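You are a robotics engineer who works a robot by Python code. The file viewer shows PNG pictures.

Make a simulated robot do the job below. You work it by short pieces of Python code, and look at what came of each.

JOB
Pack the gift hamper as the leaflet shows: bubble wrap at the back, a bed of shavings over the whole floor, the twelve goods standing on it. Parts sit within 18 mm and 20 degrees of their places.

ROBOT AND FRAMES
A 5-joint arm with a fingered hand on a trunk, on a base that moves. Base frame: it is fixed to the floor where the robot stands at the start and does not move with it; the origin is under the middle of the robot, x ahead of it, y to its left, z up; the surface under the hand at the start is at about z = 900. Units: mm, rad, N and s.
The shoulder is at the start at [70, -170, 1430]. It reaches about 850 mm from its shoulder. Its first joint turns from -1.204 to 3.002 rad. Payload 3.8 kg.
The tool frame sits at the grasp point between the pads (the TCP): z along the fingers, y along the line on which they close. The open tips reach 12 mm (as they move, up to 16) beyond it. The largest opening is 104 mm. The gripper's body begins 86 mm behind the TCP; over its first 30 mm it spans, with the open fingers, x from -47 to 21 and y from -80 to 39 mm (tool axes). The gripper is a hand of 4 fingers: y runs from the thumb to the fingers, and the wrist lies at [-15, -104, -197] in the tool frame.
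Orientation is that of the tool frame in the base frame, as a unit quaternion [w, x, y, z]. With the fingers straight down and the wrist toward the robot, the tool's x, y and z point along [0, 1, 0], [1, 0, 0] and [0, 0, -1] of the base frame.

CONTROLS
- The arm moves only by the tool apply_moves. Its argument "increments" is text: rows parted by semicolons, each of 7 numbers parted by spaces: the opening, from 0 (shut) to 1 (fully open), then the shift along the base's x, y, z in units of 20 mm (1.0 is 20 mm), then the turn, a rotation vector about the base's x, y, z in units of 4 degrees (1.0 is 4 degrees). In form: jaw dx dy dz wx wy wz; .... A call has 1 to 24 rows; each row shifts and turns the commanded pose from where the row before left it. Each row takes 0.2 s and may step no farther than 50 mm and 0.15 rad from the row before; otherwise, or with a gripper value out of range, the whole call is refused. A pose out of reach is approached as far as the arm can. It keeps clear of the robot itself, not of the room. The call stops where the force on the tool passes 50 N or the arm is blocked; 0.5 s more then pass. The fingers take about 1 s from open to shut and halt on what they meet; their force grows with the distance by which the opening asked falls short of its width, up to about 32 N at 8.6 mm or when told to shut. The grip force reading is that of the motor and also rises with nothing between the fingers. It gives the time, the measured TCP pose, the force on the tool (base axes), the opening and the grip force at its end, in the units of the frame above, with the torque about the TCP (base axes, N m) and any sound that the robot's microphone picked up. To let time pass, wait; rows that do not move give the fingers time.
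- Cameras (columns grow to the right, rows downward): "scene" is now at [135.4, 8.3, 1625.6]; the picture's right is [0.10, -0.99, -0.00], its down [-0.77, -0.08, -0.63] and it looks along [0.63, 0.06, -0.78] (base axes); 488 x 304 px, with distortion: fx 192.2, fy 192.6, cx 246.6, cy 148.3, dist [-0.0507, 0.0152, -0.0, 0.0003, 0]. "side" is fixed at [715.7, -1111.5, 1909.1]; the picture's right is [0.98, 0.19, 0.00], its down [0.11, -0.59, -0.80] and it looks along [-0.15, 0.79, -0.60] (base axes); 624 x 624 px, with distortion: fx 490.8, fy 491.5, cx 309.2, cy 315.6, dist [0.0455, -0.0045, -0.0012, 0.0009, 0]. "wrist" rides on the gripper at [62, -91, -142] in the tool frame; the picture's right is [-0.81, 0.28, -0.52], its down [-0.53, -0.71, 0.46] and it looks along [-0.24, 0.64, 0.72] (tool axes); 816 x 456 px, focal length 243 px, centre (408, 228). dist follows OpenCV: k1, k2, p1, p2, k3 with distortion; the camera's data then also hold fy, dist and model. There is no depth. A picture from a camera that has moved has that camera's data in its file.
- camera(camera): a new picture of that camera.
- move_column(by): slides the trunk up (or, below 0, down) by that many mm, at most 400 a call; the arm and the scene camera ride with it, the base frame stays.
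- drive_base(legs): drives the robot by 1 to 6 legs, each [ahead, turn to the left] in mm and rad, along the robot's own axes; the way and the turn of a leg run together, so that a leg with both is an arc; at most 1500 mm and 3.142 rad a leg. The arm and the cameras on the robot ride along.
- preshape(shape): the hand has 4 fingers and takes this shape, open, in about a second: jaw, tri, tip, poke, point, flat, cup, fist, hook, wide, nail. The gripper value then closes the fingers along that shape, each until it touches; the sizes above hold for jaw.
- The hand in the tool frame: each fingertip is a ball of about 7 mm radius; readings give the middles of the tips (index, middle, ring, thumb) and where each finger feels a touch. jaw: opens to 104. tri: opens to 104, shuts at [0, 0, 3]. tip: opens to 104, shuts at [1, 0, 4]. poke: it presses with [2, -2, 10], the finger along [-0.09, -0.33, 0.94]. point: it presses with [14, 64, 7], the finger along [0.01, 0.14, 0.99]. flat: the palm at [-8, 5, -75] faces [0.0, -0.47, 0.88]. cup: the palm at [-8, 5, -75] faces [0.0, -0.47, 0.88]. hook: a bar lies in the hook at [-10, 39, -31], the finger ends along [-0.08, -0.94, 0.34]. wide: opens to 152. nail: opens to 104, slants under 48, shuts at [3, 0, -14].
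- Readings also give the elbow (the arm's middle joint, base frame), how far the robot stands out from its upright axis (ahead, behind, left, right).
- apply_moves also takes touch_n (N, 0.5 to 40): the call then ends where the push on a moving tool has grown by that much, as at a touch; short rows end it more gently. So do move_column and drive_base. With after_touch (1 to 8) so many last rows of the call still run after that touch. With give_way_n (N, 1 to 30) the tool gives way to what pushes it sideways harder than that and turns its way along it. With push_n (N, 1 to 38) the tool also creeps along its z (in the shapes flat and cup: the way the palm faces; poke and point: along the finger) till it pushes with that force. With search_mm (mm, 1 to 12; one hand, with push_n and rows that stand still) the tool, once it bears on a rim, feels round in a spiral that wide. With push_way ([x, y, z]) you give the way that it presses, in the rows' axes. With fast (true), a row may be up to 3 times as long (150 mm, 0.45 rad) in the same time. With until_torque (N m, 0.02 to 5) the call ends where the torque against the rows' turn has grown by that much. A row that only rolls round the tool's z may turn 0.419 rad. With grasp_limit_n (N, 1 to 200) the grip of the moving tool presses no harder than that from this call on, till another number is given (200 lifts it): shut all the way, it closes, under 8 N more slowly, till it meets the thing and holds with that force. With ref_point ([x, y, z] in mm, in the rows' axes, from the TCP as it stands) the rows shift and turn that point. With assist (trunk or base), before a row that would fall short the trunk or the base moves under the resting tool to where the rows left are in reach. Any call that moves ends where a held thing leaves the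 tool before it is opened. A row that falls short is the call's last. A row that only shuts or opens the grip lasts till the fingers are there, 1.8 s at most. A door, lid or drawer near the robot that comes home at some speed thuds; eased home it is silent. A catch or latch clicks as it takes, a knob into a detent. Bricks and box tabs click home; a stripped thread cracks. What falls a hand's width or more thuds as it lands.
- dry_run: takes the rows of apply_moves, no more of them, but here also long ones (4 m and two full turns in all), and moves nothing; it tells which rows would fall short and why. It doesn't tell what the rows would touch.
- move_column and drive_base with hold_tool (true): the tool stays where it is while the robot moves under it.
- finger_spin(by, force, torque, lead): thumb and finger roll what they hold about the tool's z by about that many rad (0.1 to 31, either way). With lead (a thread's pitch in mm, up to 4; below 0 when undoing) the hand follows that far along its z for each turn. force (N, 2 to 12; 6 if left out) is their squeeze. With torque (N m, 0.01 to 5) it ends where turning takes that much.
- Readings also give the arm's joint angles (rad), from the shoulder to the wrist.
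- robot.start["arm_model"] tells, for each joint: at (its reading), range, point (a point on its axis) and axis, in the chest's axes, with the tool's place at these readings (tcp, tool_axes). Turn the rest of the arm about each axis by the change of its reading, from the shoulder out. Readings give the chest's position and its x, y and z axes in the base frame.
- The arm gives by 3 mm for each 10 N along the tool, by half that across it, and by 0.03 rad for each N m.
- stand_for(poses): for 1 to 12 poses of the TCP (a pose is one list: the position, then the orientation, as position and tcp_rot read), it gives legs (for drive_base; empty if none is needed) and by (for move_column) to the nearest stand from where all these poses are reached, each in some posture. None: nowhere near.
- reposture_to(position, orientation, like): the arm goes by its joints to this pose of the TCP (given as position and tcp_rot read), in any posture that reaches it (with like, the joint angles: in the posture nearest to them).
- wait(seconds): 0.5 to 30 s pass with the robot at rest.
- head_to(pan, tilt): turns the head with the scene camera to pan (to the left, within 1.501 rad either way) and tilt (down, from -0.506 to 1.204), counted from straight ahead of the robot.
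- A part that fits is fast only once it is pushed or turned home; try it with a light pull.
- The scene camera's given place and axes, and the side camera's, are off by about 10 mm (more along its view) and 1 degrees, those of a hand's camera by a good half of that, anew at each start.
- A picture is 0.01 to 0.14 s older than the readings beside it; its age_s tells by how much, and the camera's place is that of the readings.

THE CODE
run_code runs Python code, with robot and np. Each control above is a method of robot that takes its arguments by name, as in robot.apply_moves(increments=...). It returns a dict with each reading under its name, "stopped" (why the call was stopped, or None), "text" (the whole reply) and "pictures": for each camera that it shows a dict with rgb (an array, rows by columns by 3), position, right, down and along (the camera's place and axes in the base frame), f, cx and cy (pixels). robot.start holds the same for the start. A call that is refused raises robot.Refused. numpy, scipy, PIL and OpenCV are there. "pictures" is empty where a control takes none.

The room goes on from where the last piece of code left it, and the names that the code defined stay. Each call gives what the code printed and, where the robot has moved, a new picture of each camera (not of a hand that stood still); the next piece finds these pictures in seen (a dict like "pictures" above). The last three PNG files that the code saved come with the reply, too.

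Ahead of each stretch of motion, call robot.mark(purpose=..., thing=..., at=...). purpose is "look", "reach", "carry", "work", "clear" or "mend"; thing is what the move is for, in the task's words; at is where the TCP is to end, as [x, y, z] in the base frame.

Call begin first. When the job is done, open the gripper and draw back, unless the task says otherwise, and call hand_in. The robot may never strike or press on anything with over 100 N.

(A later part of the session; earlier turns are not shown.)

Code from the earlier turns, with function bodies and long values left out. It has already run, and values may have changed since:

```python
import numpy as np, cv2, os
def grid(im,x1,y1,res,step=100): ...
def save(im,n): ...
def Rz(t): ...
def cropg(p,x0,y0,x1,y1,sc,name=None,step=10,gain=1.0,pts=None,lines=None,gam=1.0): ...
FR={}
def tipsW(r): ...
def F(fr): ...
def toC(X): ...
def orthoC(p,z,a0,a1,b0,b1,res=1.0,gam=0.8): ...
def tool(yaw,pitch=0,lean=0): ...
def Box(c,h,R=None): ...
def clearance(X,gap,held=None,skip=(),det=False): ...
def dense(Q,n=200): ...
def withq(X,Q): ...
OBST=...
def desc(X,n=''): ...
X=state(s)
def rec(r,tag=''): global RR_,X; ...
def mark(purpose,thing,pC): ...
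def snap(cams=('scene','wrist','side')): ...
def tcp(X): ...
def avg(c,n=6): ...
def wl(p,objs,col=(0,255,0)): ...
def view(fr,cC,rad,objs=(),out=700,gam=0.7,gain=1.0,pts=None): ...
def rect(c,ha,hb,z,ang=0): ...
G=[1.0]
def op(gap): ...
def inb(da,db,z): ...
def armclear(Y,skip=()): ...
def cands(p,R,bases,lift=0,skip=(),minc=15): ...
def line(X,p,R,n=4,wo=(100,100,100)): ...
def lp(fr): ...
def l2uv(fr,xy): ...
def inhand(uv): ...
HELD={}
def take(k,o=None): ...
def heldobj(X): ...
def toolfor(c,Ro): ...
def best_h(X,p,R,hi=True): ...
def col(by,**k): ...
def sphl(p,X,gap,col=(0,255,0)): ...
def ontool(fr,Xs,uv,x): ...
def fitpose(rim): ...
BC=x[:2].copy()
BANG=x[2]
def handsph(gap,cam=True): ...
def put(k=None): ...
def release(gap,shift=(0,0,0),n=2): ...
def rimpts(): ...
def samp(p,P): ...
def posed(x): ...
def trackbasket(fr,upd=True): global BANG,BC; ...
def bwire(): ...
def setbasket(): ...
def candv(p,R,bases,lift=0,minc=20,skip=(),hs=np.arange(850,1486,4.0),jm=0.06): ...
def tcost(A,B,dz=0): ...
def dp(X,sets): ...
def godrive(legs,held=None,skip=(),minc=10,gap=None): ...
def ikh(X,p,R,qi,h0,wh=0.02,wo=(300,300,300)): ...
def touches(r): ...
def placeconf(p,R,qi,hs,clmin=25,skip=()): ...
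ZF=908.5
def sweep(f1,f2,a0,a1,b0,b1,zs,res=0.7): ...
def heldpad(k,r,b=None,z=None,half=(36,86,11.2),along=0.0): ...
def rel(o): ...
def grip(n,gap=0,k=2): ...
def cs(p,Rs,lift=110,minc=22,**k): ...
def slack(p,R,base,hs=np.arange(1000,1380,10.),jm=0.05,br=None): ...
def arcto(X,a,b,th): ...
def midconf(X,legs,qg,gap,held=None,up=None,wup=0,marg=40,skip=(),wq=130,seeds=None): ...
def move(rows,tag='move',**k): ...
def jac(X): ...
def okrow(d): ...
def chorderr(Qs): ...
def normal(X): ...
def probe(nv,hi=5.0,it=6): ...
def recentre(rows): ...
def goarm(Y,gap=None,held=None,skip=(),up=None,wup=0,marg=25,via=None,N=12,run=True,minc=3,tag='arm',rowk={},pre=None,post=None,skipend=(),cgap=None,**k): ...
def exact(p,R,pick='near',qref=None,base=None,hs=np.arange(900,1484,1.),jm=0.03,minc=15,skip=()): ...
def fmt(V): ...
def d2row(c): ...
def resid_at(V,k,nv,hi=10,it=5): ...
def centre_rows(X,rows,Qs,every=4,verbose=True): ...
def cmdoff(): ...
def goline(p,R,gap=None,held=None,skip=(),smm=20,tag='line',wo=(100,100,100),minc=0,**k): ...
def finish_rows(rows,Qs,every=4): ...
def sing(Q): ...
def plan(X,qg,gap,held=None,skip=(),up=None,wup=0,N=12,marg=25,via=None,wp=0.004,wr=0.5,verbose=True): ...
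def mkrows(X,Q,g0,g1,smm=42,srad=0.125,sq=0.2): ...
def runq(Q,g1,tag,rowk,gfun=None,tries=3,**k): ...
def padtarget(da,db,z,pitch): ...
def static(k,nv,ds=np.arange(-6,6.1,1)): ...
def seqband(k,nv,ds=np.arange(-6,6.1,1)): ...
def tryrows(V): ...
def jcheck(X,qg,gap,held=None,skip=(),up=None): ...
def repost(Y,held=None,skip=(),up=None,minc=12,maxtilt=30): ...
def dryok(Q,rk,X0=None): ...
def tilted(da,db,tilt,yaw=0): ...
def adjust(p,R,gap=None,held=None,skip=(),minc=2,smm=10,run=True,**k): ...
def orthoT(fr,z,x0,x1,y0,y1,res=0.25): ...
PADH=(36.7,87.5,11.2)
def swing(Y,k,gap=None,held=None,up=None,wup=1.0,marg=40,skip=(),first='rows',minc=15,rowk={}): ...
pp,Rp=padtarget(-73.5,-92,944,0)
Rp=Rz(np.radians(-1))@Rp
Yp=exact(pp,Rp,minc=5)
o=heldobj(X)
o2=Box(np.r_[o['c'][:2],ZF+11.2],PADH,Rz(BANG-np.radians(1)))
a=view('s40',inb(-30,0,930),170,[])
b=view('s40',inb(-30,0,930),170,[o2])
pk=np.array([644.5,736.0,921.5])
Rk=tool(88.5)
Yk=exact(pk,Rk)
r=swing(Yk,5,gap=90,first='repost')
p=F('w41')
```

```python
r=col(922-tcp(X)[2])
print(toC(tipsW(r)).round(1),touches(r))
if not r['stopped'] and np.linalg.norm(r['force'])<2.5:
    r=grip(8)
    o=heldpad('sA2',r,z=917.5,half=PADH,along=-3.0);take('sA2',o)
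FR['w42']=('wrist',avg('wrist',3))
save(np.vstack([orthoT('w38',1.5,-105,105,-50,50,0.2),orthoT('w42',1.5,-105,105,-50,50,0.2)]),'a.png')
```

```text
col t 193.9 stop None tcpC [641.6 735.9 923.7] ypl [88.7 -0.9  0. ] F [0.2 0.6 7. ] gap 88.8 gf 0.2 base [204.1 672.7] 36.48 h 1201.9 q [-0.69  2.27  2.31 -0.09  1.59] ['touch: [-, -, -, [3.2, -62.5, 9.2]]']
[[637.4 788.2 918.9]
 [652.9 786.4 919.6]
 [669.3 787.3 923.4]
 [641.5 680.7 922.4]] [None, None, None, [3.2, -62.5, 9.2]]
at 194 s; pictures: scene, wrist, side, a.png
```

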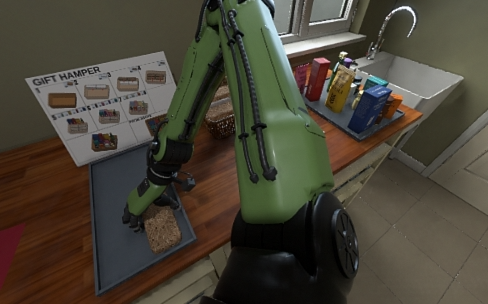

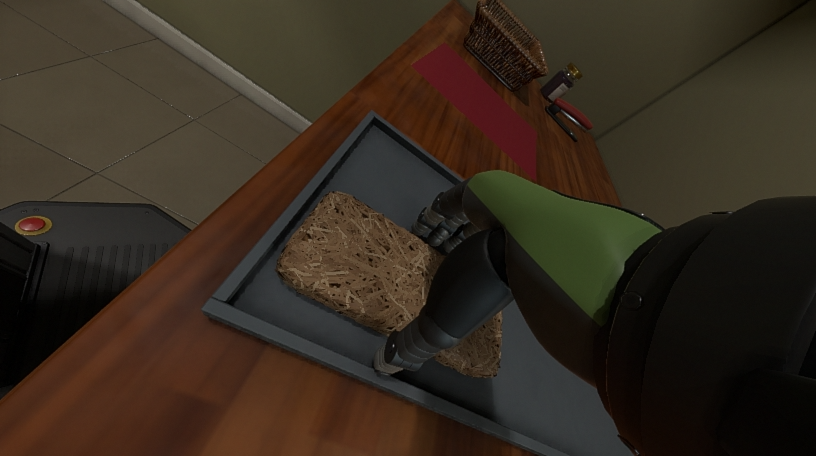

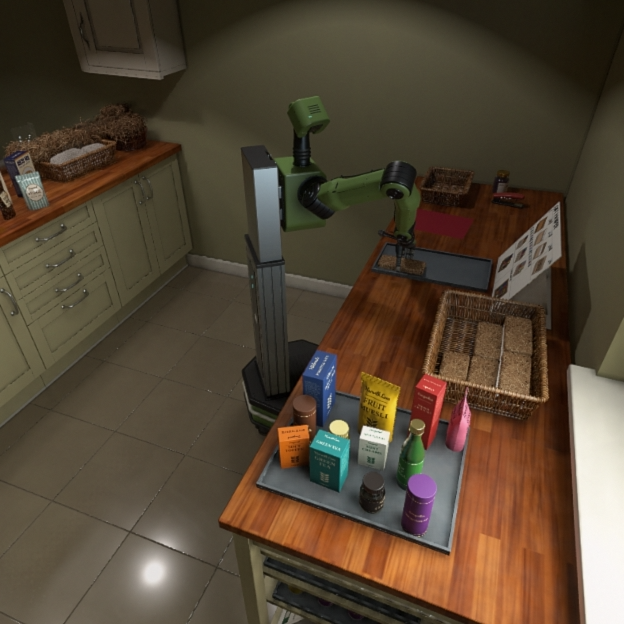

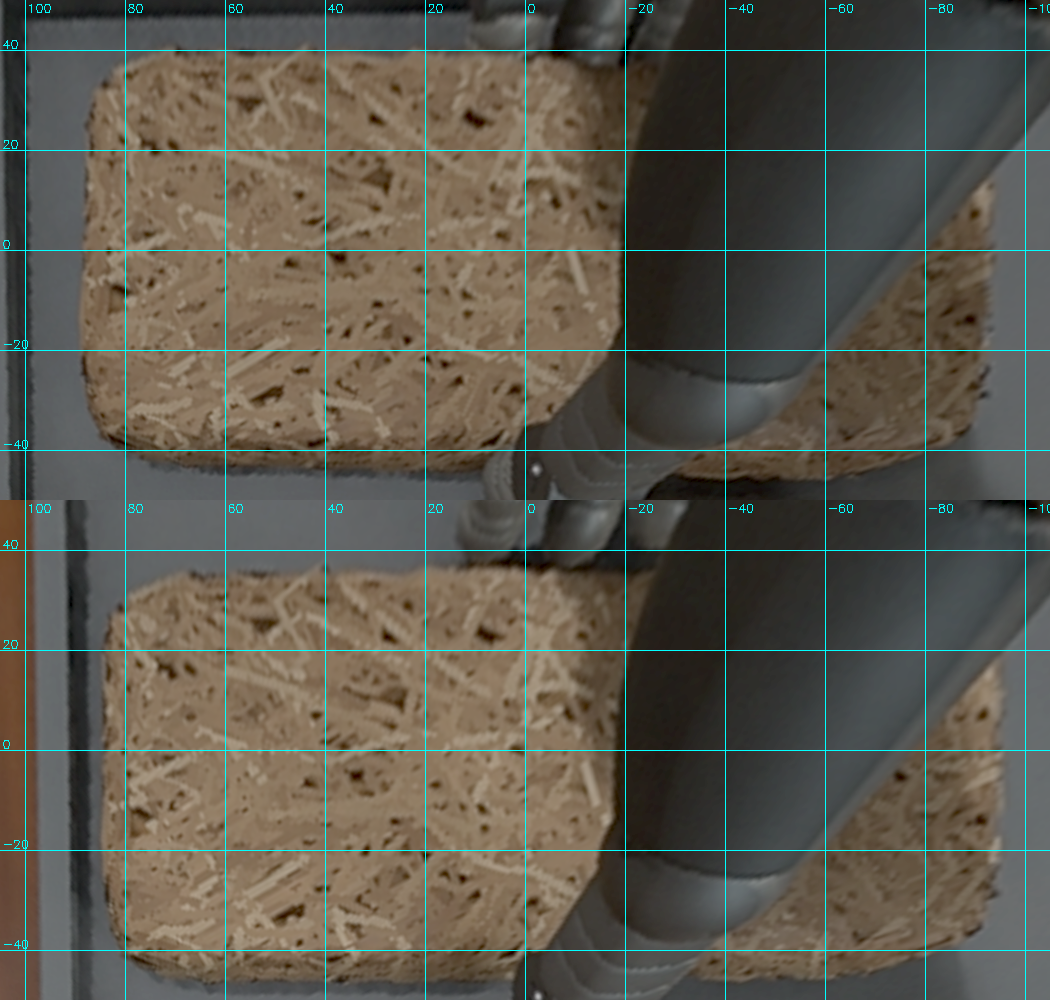

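```python
r=grip(8)
o=heldpad('sA2',r,z=917.5,half=PADH,along=-3.0);take('sA2',o)
FR['w42']=('wrist',avg('wrist',3))
save(np.vstack([orthoT('w38',1.5,-105,105,-50,50,0.2),orthoT('w42',1.5,-105,105,-50,50,0.2)]),'a.png')
pp,Rp=padtarget(-73.0,92,944,0)
Yp=exact(pp,Rp,minc=5);desc(Yp,'place')
print(clearance(Yp[None],67,HELD['S'],(),True)[:6]);print(clearance(Yp[None],77,None,(),True)[:6]);print(rel(heldobj(Yp)))
Y0=X.copy();Y0[3]=Yp[3]+110;jcheck(Y0,Yp[4:],67,HELD['S'],(),HELD['up'])
```

```text
grip t 195.4 stop None tcpC [641.5 736.4 921.4] ypl [88.5 -0.4  0.1] F [0.8 0.1 0.1] gap 68.4 gf 8.4 base [204.1 674.4] 36.48 h 1202.1 q [-0.69  2.25  2.31 -0.09  1.57] ['mean force: [0.18, -0.25, 2.41]', 'touch: [[5.5, 36.1, 3.7], [-10.9, 35.4, 3.7], [-27.2, 34.8, 0.7], [1.4, -38.0, 2.7]]', "joints allow a turn about the tool's z of: [0.524, 0.0]"]
width 73.43333333333334 mid -1.283333333333335
held sA2 [-3.  -1.3  3.9] 40
place base [204. 674.] 36.5 h 1350.0 q [-1.1   1.78  1.21 -0.01  2.32] tcp [910.8 358.3 944.1] ypl [ 0.8 -0.   0. ] elbow [ 621.  359. 1357.]
[('pML', (3, 0, 'hand5')), ('basket#N', (7, 0, 'hand15')), ('basket#L', (11, 0, 'held')), ('pFR', (11, 0, 'held')), ('basket#n', (15, 0, 'hand18'))]
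[('basket#N', (2, 0, 'hand15')), ('pML', (2, 0, 'hand5')), ('basket#n', (13, 0, 'hand18')), ('counter', (34, 0, 'hand5')), ('bw2', (55, 0, 'hand6'))]
(array([-74.4,  91.9, 940.2]), array([-0. , -0.3,  0. ]))
 joint line: len 520.0 dev 85.0 sink 0.0 tilt 3.6 [('basket#l', (35, 46, 'held')), ('basket#L', (40, 47, 'held')), ('basket#n', (45, 44, 'held')), ('basket#N', (50, 44, 'held'))]
at 195 s; pictures: scene, wrist, side, a.png
```

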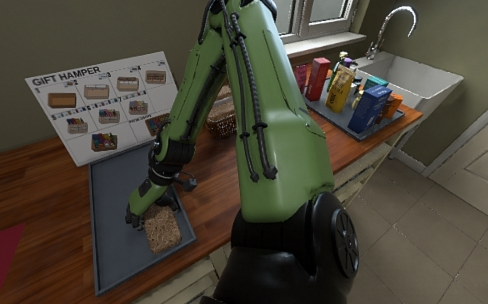

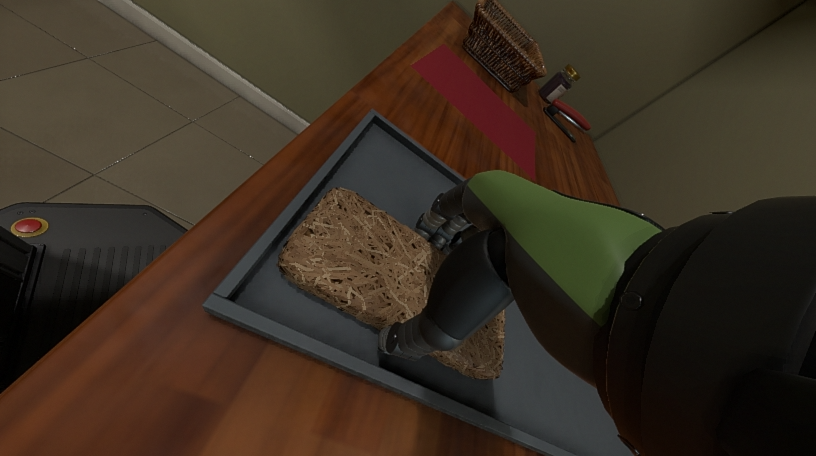

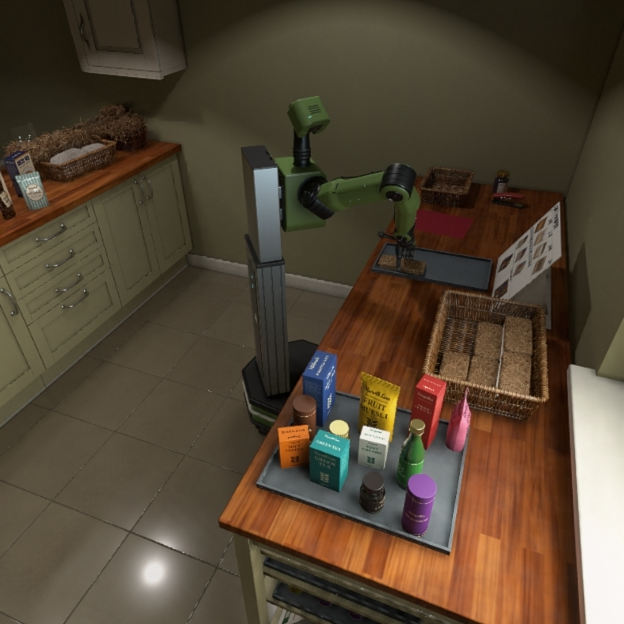

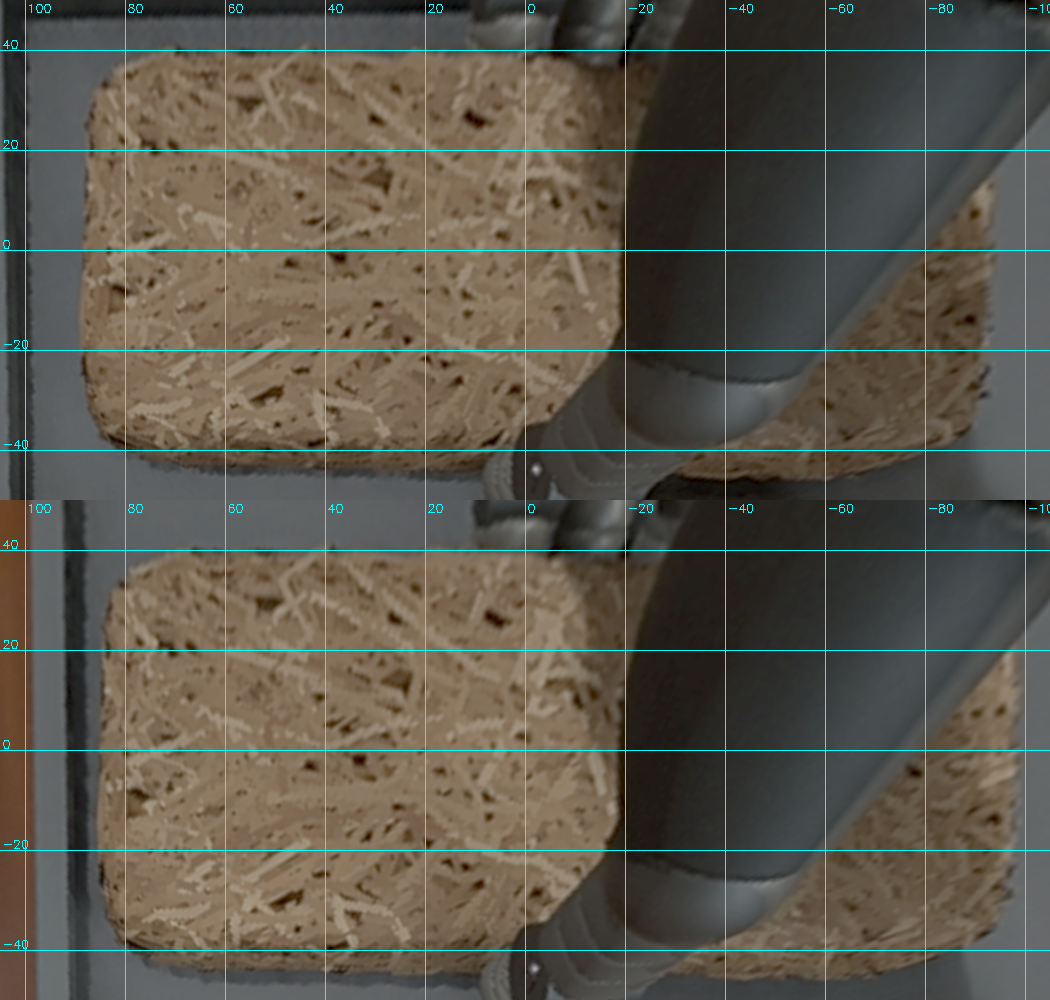

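```python
pp,Rp=padtarget(-72.5,91.5,944,0)
Yp=exact(pp,Rp,minc=5)
mark('carry','shavings',pp)
r=col(Yp[3]+105-X[3])
Yp=exact(pp,Rp,minc=5)
r=repost(Yp,held=HELD['S'],up=HELD['up'])
FR['w43']=('wrist',avg('wrist',3));FR['s43']=('side',avg('side',4));trackbasket('s43')
o=heldobj(X);print(rel(o));o2=dict(o);o2['c']=np.r_[o['c'][:2],ZF+11.2]
p=F('w43');save(cropg(p,150,120,620,456,3,gam=0.6,lines=wl(p,[o])+wl(p,[o2],(255,0,255))+wl(p,[OBST['pFR'],rect(BC,120,183,ZF,BANG)],(0,255,255))),'b.png')
p=F('wrist34');save(grid(orthoC(p,928,BC[0]-130,BC[0]+130,BC[1]-200,BC[1]+200,0.4),BC[0]+130,BC[1]+200,0.4,20),'a.png')
```

```text
col t 198.9 stop None tcpC [ 640.5  735.8 1173.7] ypl [88.5 -0.4  0.1] F [-0.6  0.6  0.3] gap 68.3 gf 8.1 base [203.7 673.8] 36.47 h 1454.3 q [-0.69  2.25  2.32 -0.09  1.57] ['touch: [[7.0, 34.7, 3.4], [-10.9, 35.7, 3.7], [-27.0, 36.5, -0.2], [-1.4, -39.3, 2.5]]']
 joint line: len 521.0 dev 85.0 sink 0.0 tilt 3.6 [('basket#l', (30, 46, 'held')), ('basket#L', (35, 46, 'held')), ('basket#n', (40, 44, 'held')), ('basket#N', (45, 44, 'held'))]
repost t 201.4 stop None tcpC [ 911.7  357.8 1049. ] ypl [1.1 0.1 0.1] F [ 0.5  0.3 -0.2] gap 67.9 gf 8.1 base [205.3 674.3] 36.47 h 1455.0 q [-1.1   1.78  1.21 -0.    2.31] ['touch: [[6.0, 36.0, 4.1], [-11.3, 35.7, 4.3], [-26.9, 35.5, 0.1], [-0.1, -38.3, 2.4]]']
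   off by [0.4 0.  0.2] [ 0.01 -0.01  0.   -0.   -0.01]
basket s43 [985.4 264.5] 0.83 cost 27.8
(array([ -73.6,   91.4, 1045.1]), array([ 0.1, -0.3,  0.1]))
at 201 s; pictures: scene, wrist, side, b.png, a.png
```

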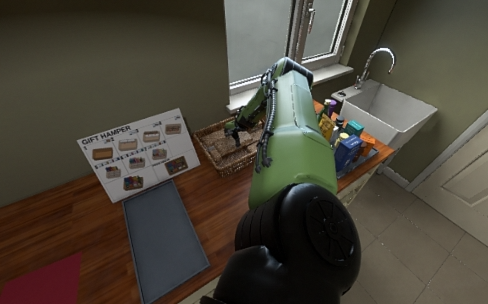

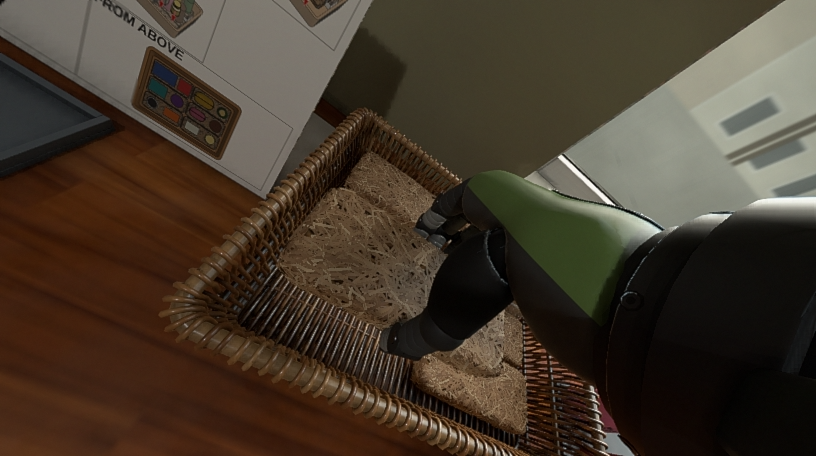

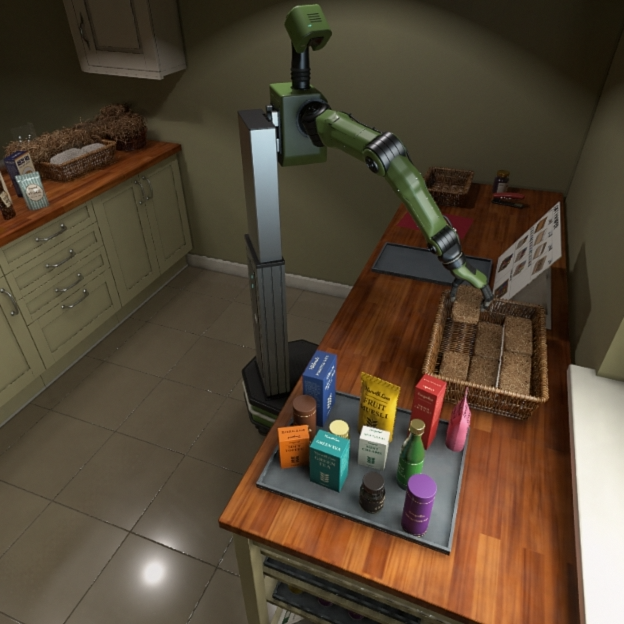

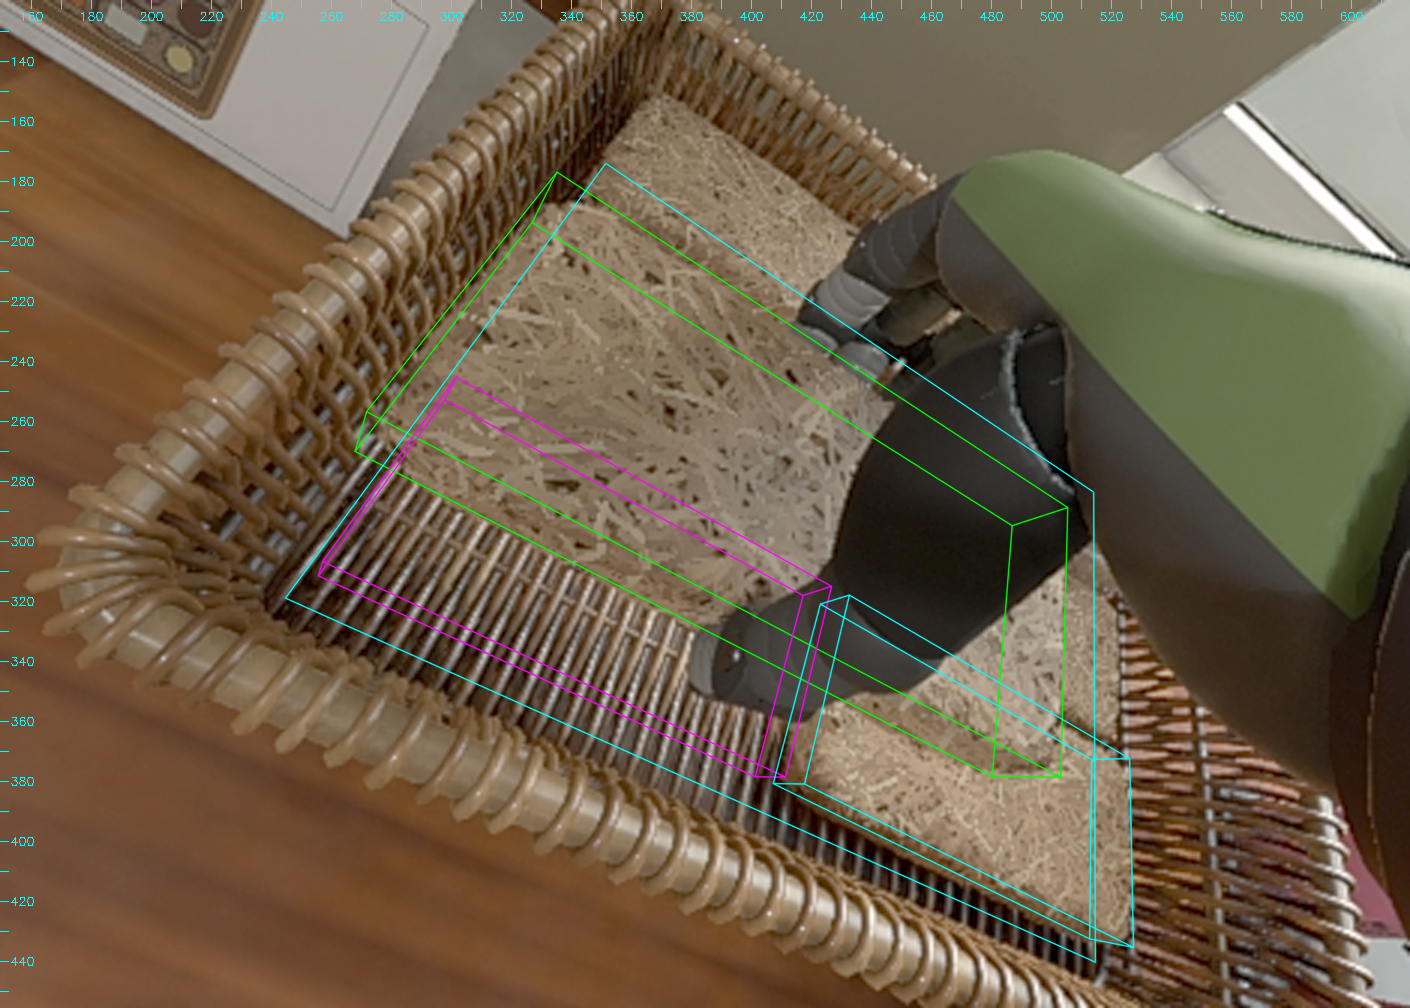

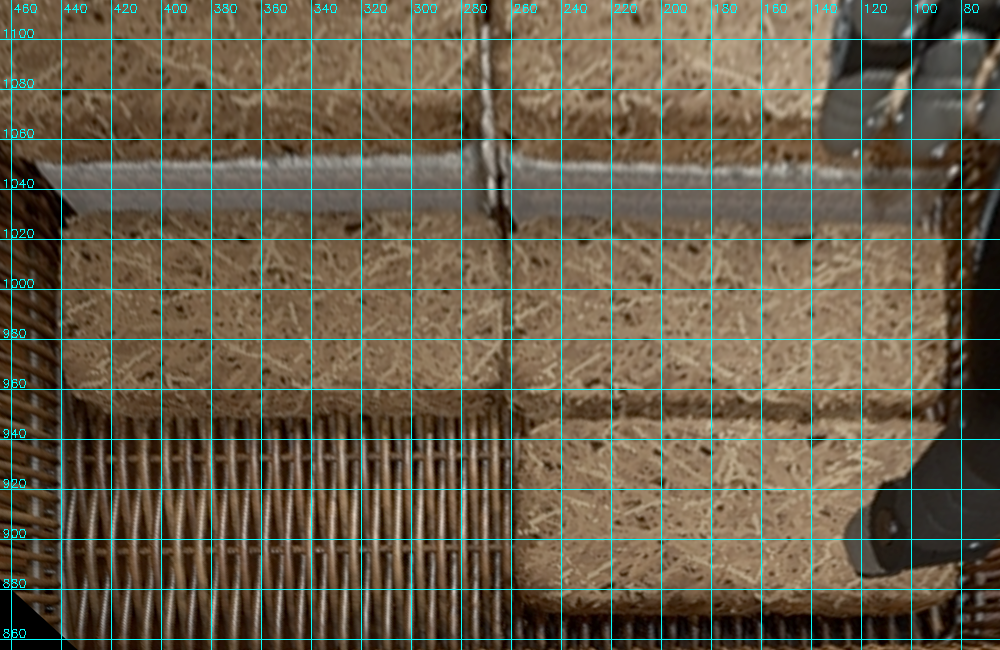

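```python
r=col(944.5-tcp(X)[2])
print(rel(heldobj(X)),touches(r))
if not r['stopped'] and np.linalg.norm(r['force'])<3:
    mark('clear','shavings',tcp(X))
    r=release(77)
o=heldobj(X);o2=Box(np.r_[o['c'][:2],ZF+11.2],PADH,Rz(BANG))
FR['w44']=('wrist',avg('wrist',3));FR['s44']=('side',avg('side',6));trackbasket('s44',upd=False)
p=F('w44');save(cropg(p,200,100,620,456,3,gam=0.6,lines=wl(p,[o2])+wl(p,[OBST['pFR'],rect(BC,120,183,ZF,BANG)],(0,255,255))),'b.png')
a=view('s44',inb(-30,0,930),170,[]);b=view('s44',inb(-30,0,930),170,[o2]);save(np.hstack([a,b]),'a.png')
```

```text
col t 203.2 stop None tcpC [910.9 359.2 944.8] ypl [ 1.   0.1 -0.1] F [0.6 0.4 0.8] gap 67.6 gf 8.2 base [203.9 674.2] 36.47 h 1350.9 q [-1.1   1.79  1.21 -0.01  2.32] ['touch: [[7.3, 35.6, 4.3], [-11.8, 35.7, 4.1], [-26.4, 36.3, -0.2], [0.0, -37.8, 2.8]]']
(array([-74.5,  92.7, 940.9]), array([-0.1, -0.3,  0.2])) [[7.3, 35.6, 4.3], [-11.8, 35.7, 4.1], [-26.4, 36.3, -0.2], [0.0, -37.8, 2.8]]
open t 204.4 stop None tcpC [910.8 359.  944.3] ypl [ 1. -0.  0.] F [ 0.1 -0.3  0.7] gap 75.4 gf 0.0 base [203.7 674.3] 36.47 h 1350.3 q [-1.1   1.79  1.21 -0.01  2.32] ['mean force: [0.23, -0.01, 0.05]', "joints allow a turn about the tool's z of: [0.0, 0.0]"]
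basket s44 [985.5 264.6] 0.78 cost 26.4
s44 crop 416 297 6
s44 crop 416 297 6
at 204 s; pictures: scene, wrist, side, b.png, a.png
```

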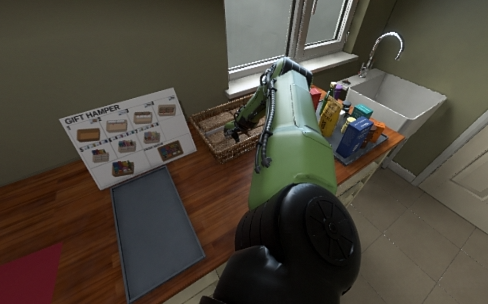

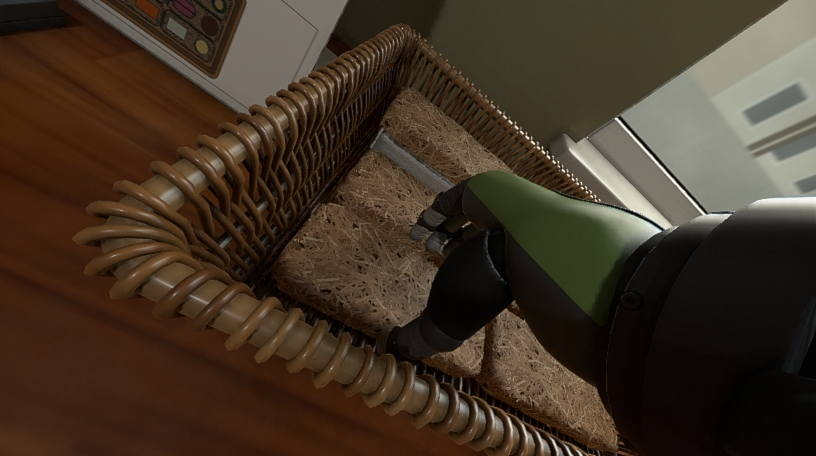

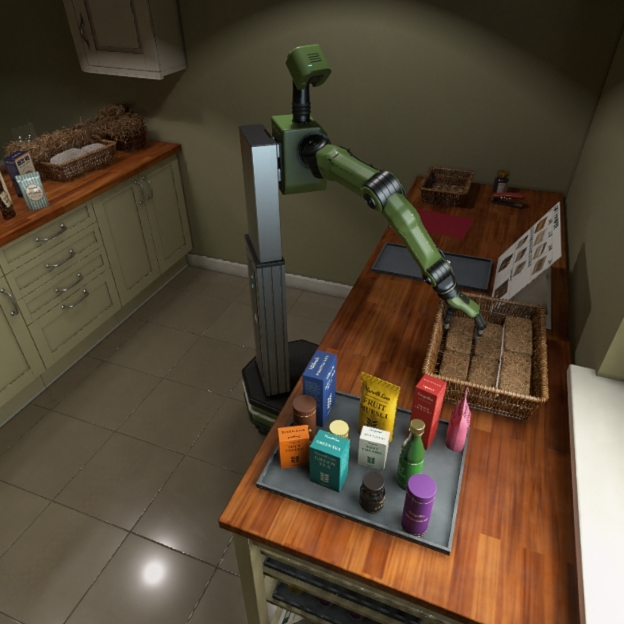

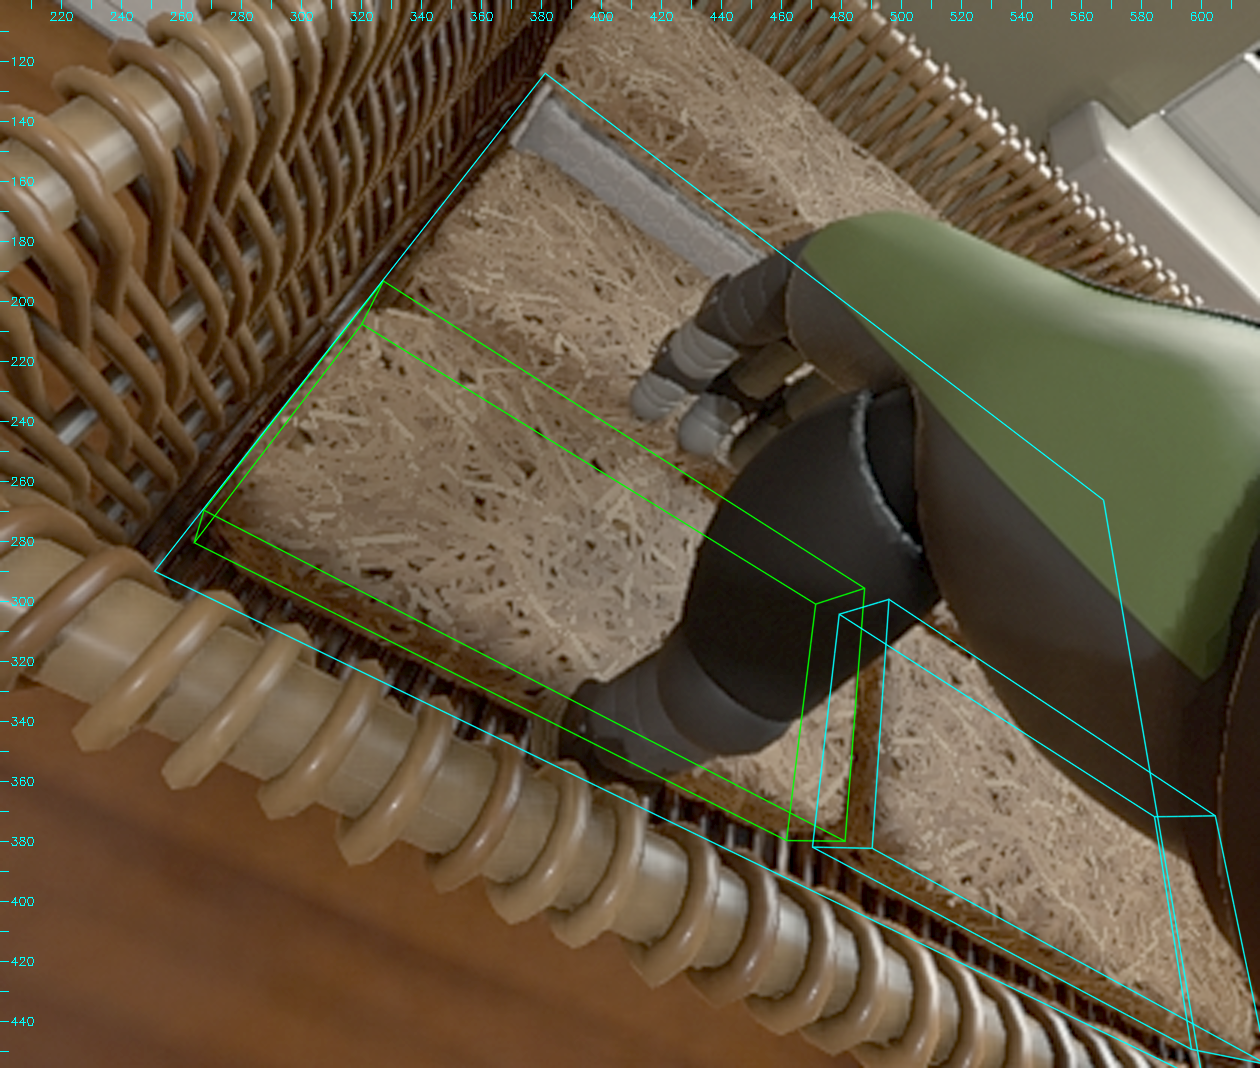

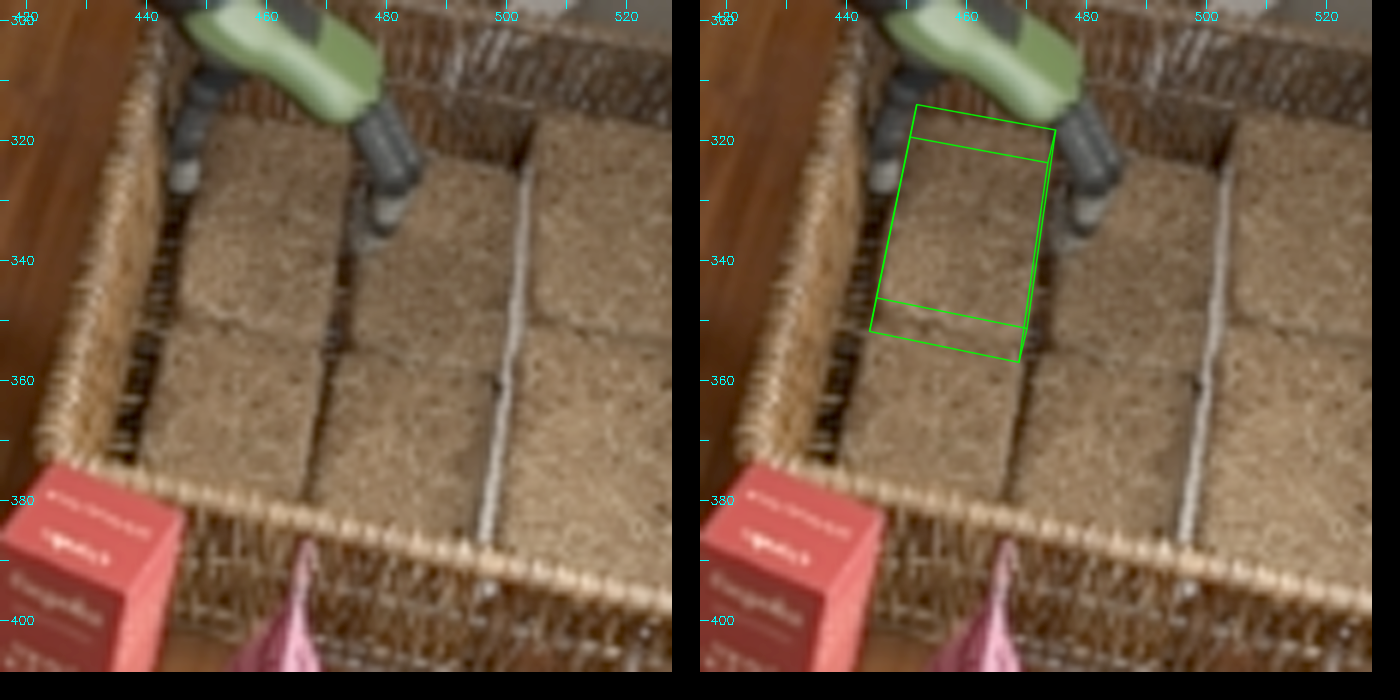

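```python
OBST['pFL']=o2;HELD.clear()
GOODS=['oats','red','muesli','bottle','tea','purple','pink','brown','dark','toffee','mint','honey']
FR['sG']=('side',avg('side',10));FR['cG']=('scene',avg('scene',10))
p=F('sG');save(cropg(p,250,335,480,560,6,gam=0.7,lines=wl(p,[OBST[k] for k in GOODS])),'a.png')
save(cropg(p,250,335,480,560,6,gam=0.7),'b.png')
print([k for k in FR])
```

```text
['scene0', 'wrist0', 'side0', 'scene1', 'wrist1', 'side1', 'scene2', 'wrist2', 'side2', 'scene3', 'wrist3', 'side3', 'scene4', 'wrist4', 'side4', 'scene5', 'wrist5', 'side5', 'scene6', 'wrist6', 'side6', 'scene7', 'wrist7', 'side7', 'scene8', 'wrist8', 'side8', 'wrist9', 'scene10', 'wrist10', 'side10', 'scene11', 'wrist11', 'side11', 'scene12', 'wrist12', 'side12', 'scene13', 'wrist13', 'side13', 'scene14', 'wrist14', 'side14', 'wrist15', 'scene16', 'wrist16', 'side16', 'scene17', 'wrist17', 'side17', 'wrist18', 'scene19', 'wrist19', 'side19', 'scene20', 'wrist20', 'side20', 'scene21', 'wrist21', 'side21', 'wrist22', 'wrist23', 'side24', 'wrist24', 'scene24', 'side25', 'wrist25', 'side26', 'wrist26', 'side27', 'wrist27', 'wrist28', 'side28', 'wrist29', 'side29', 'scene29', 'wrist30', 'wrist31', 'side31', 'side32', 'wrist32', 'w32a', 's32a', 'w33', 's33', 'w34', 's34', 'wrist33', 'side33', 'w35', 'w36', 'w37', 'w38', 'w39', 's39', 'w40', 's40', 'wrist34', 'w41', 'w42', 'w43', 's43', 'w44', 's44', 'sG', 'cG']
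at 204 s; pictures: a.png, b.png
```

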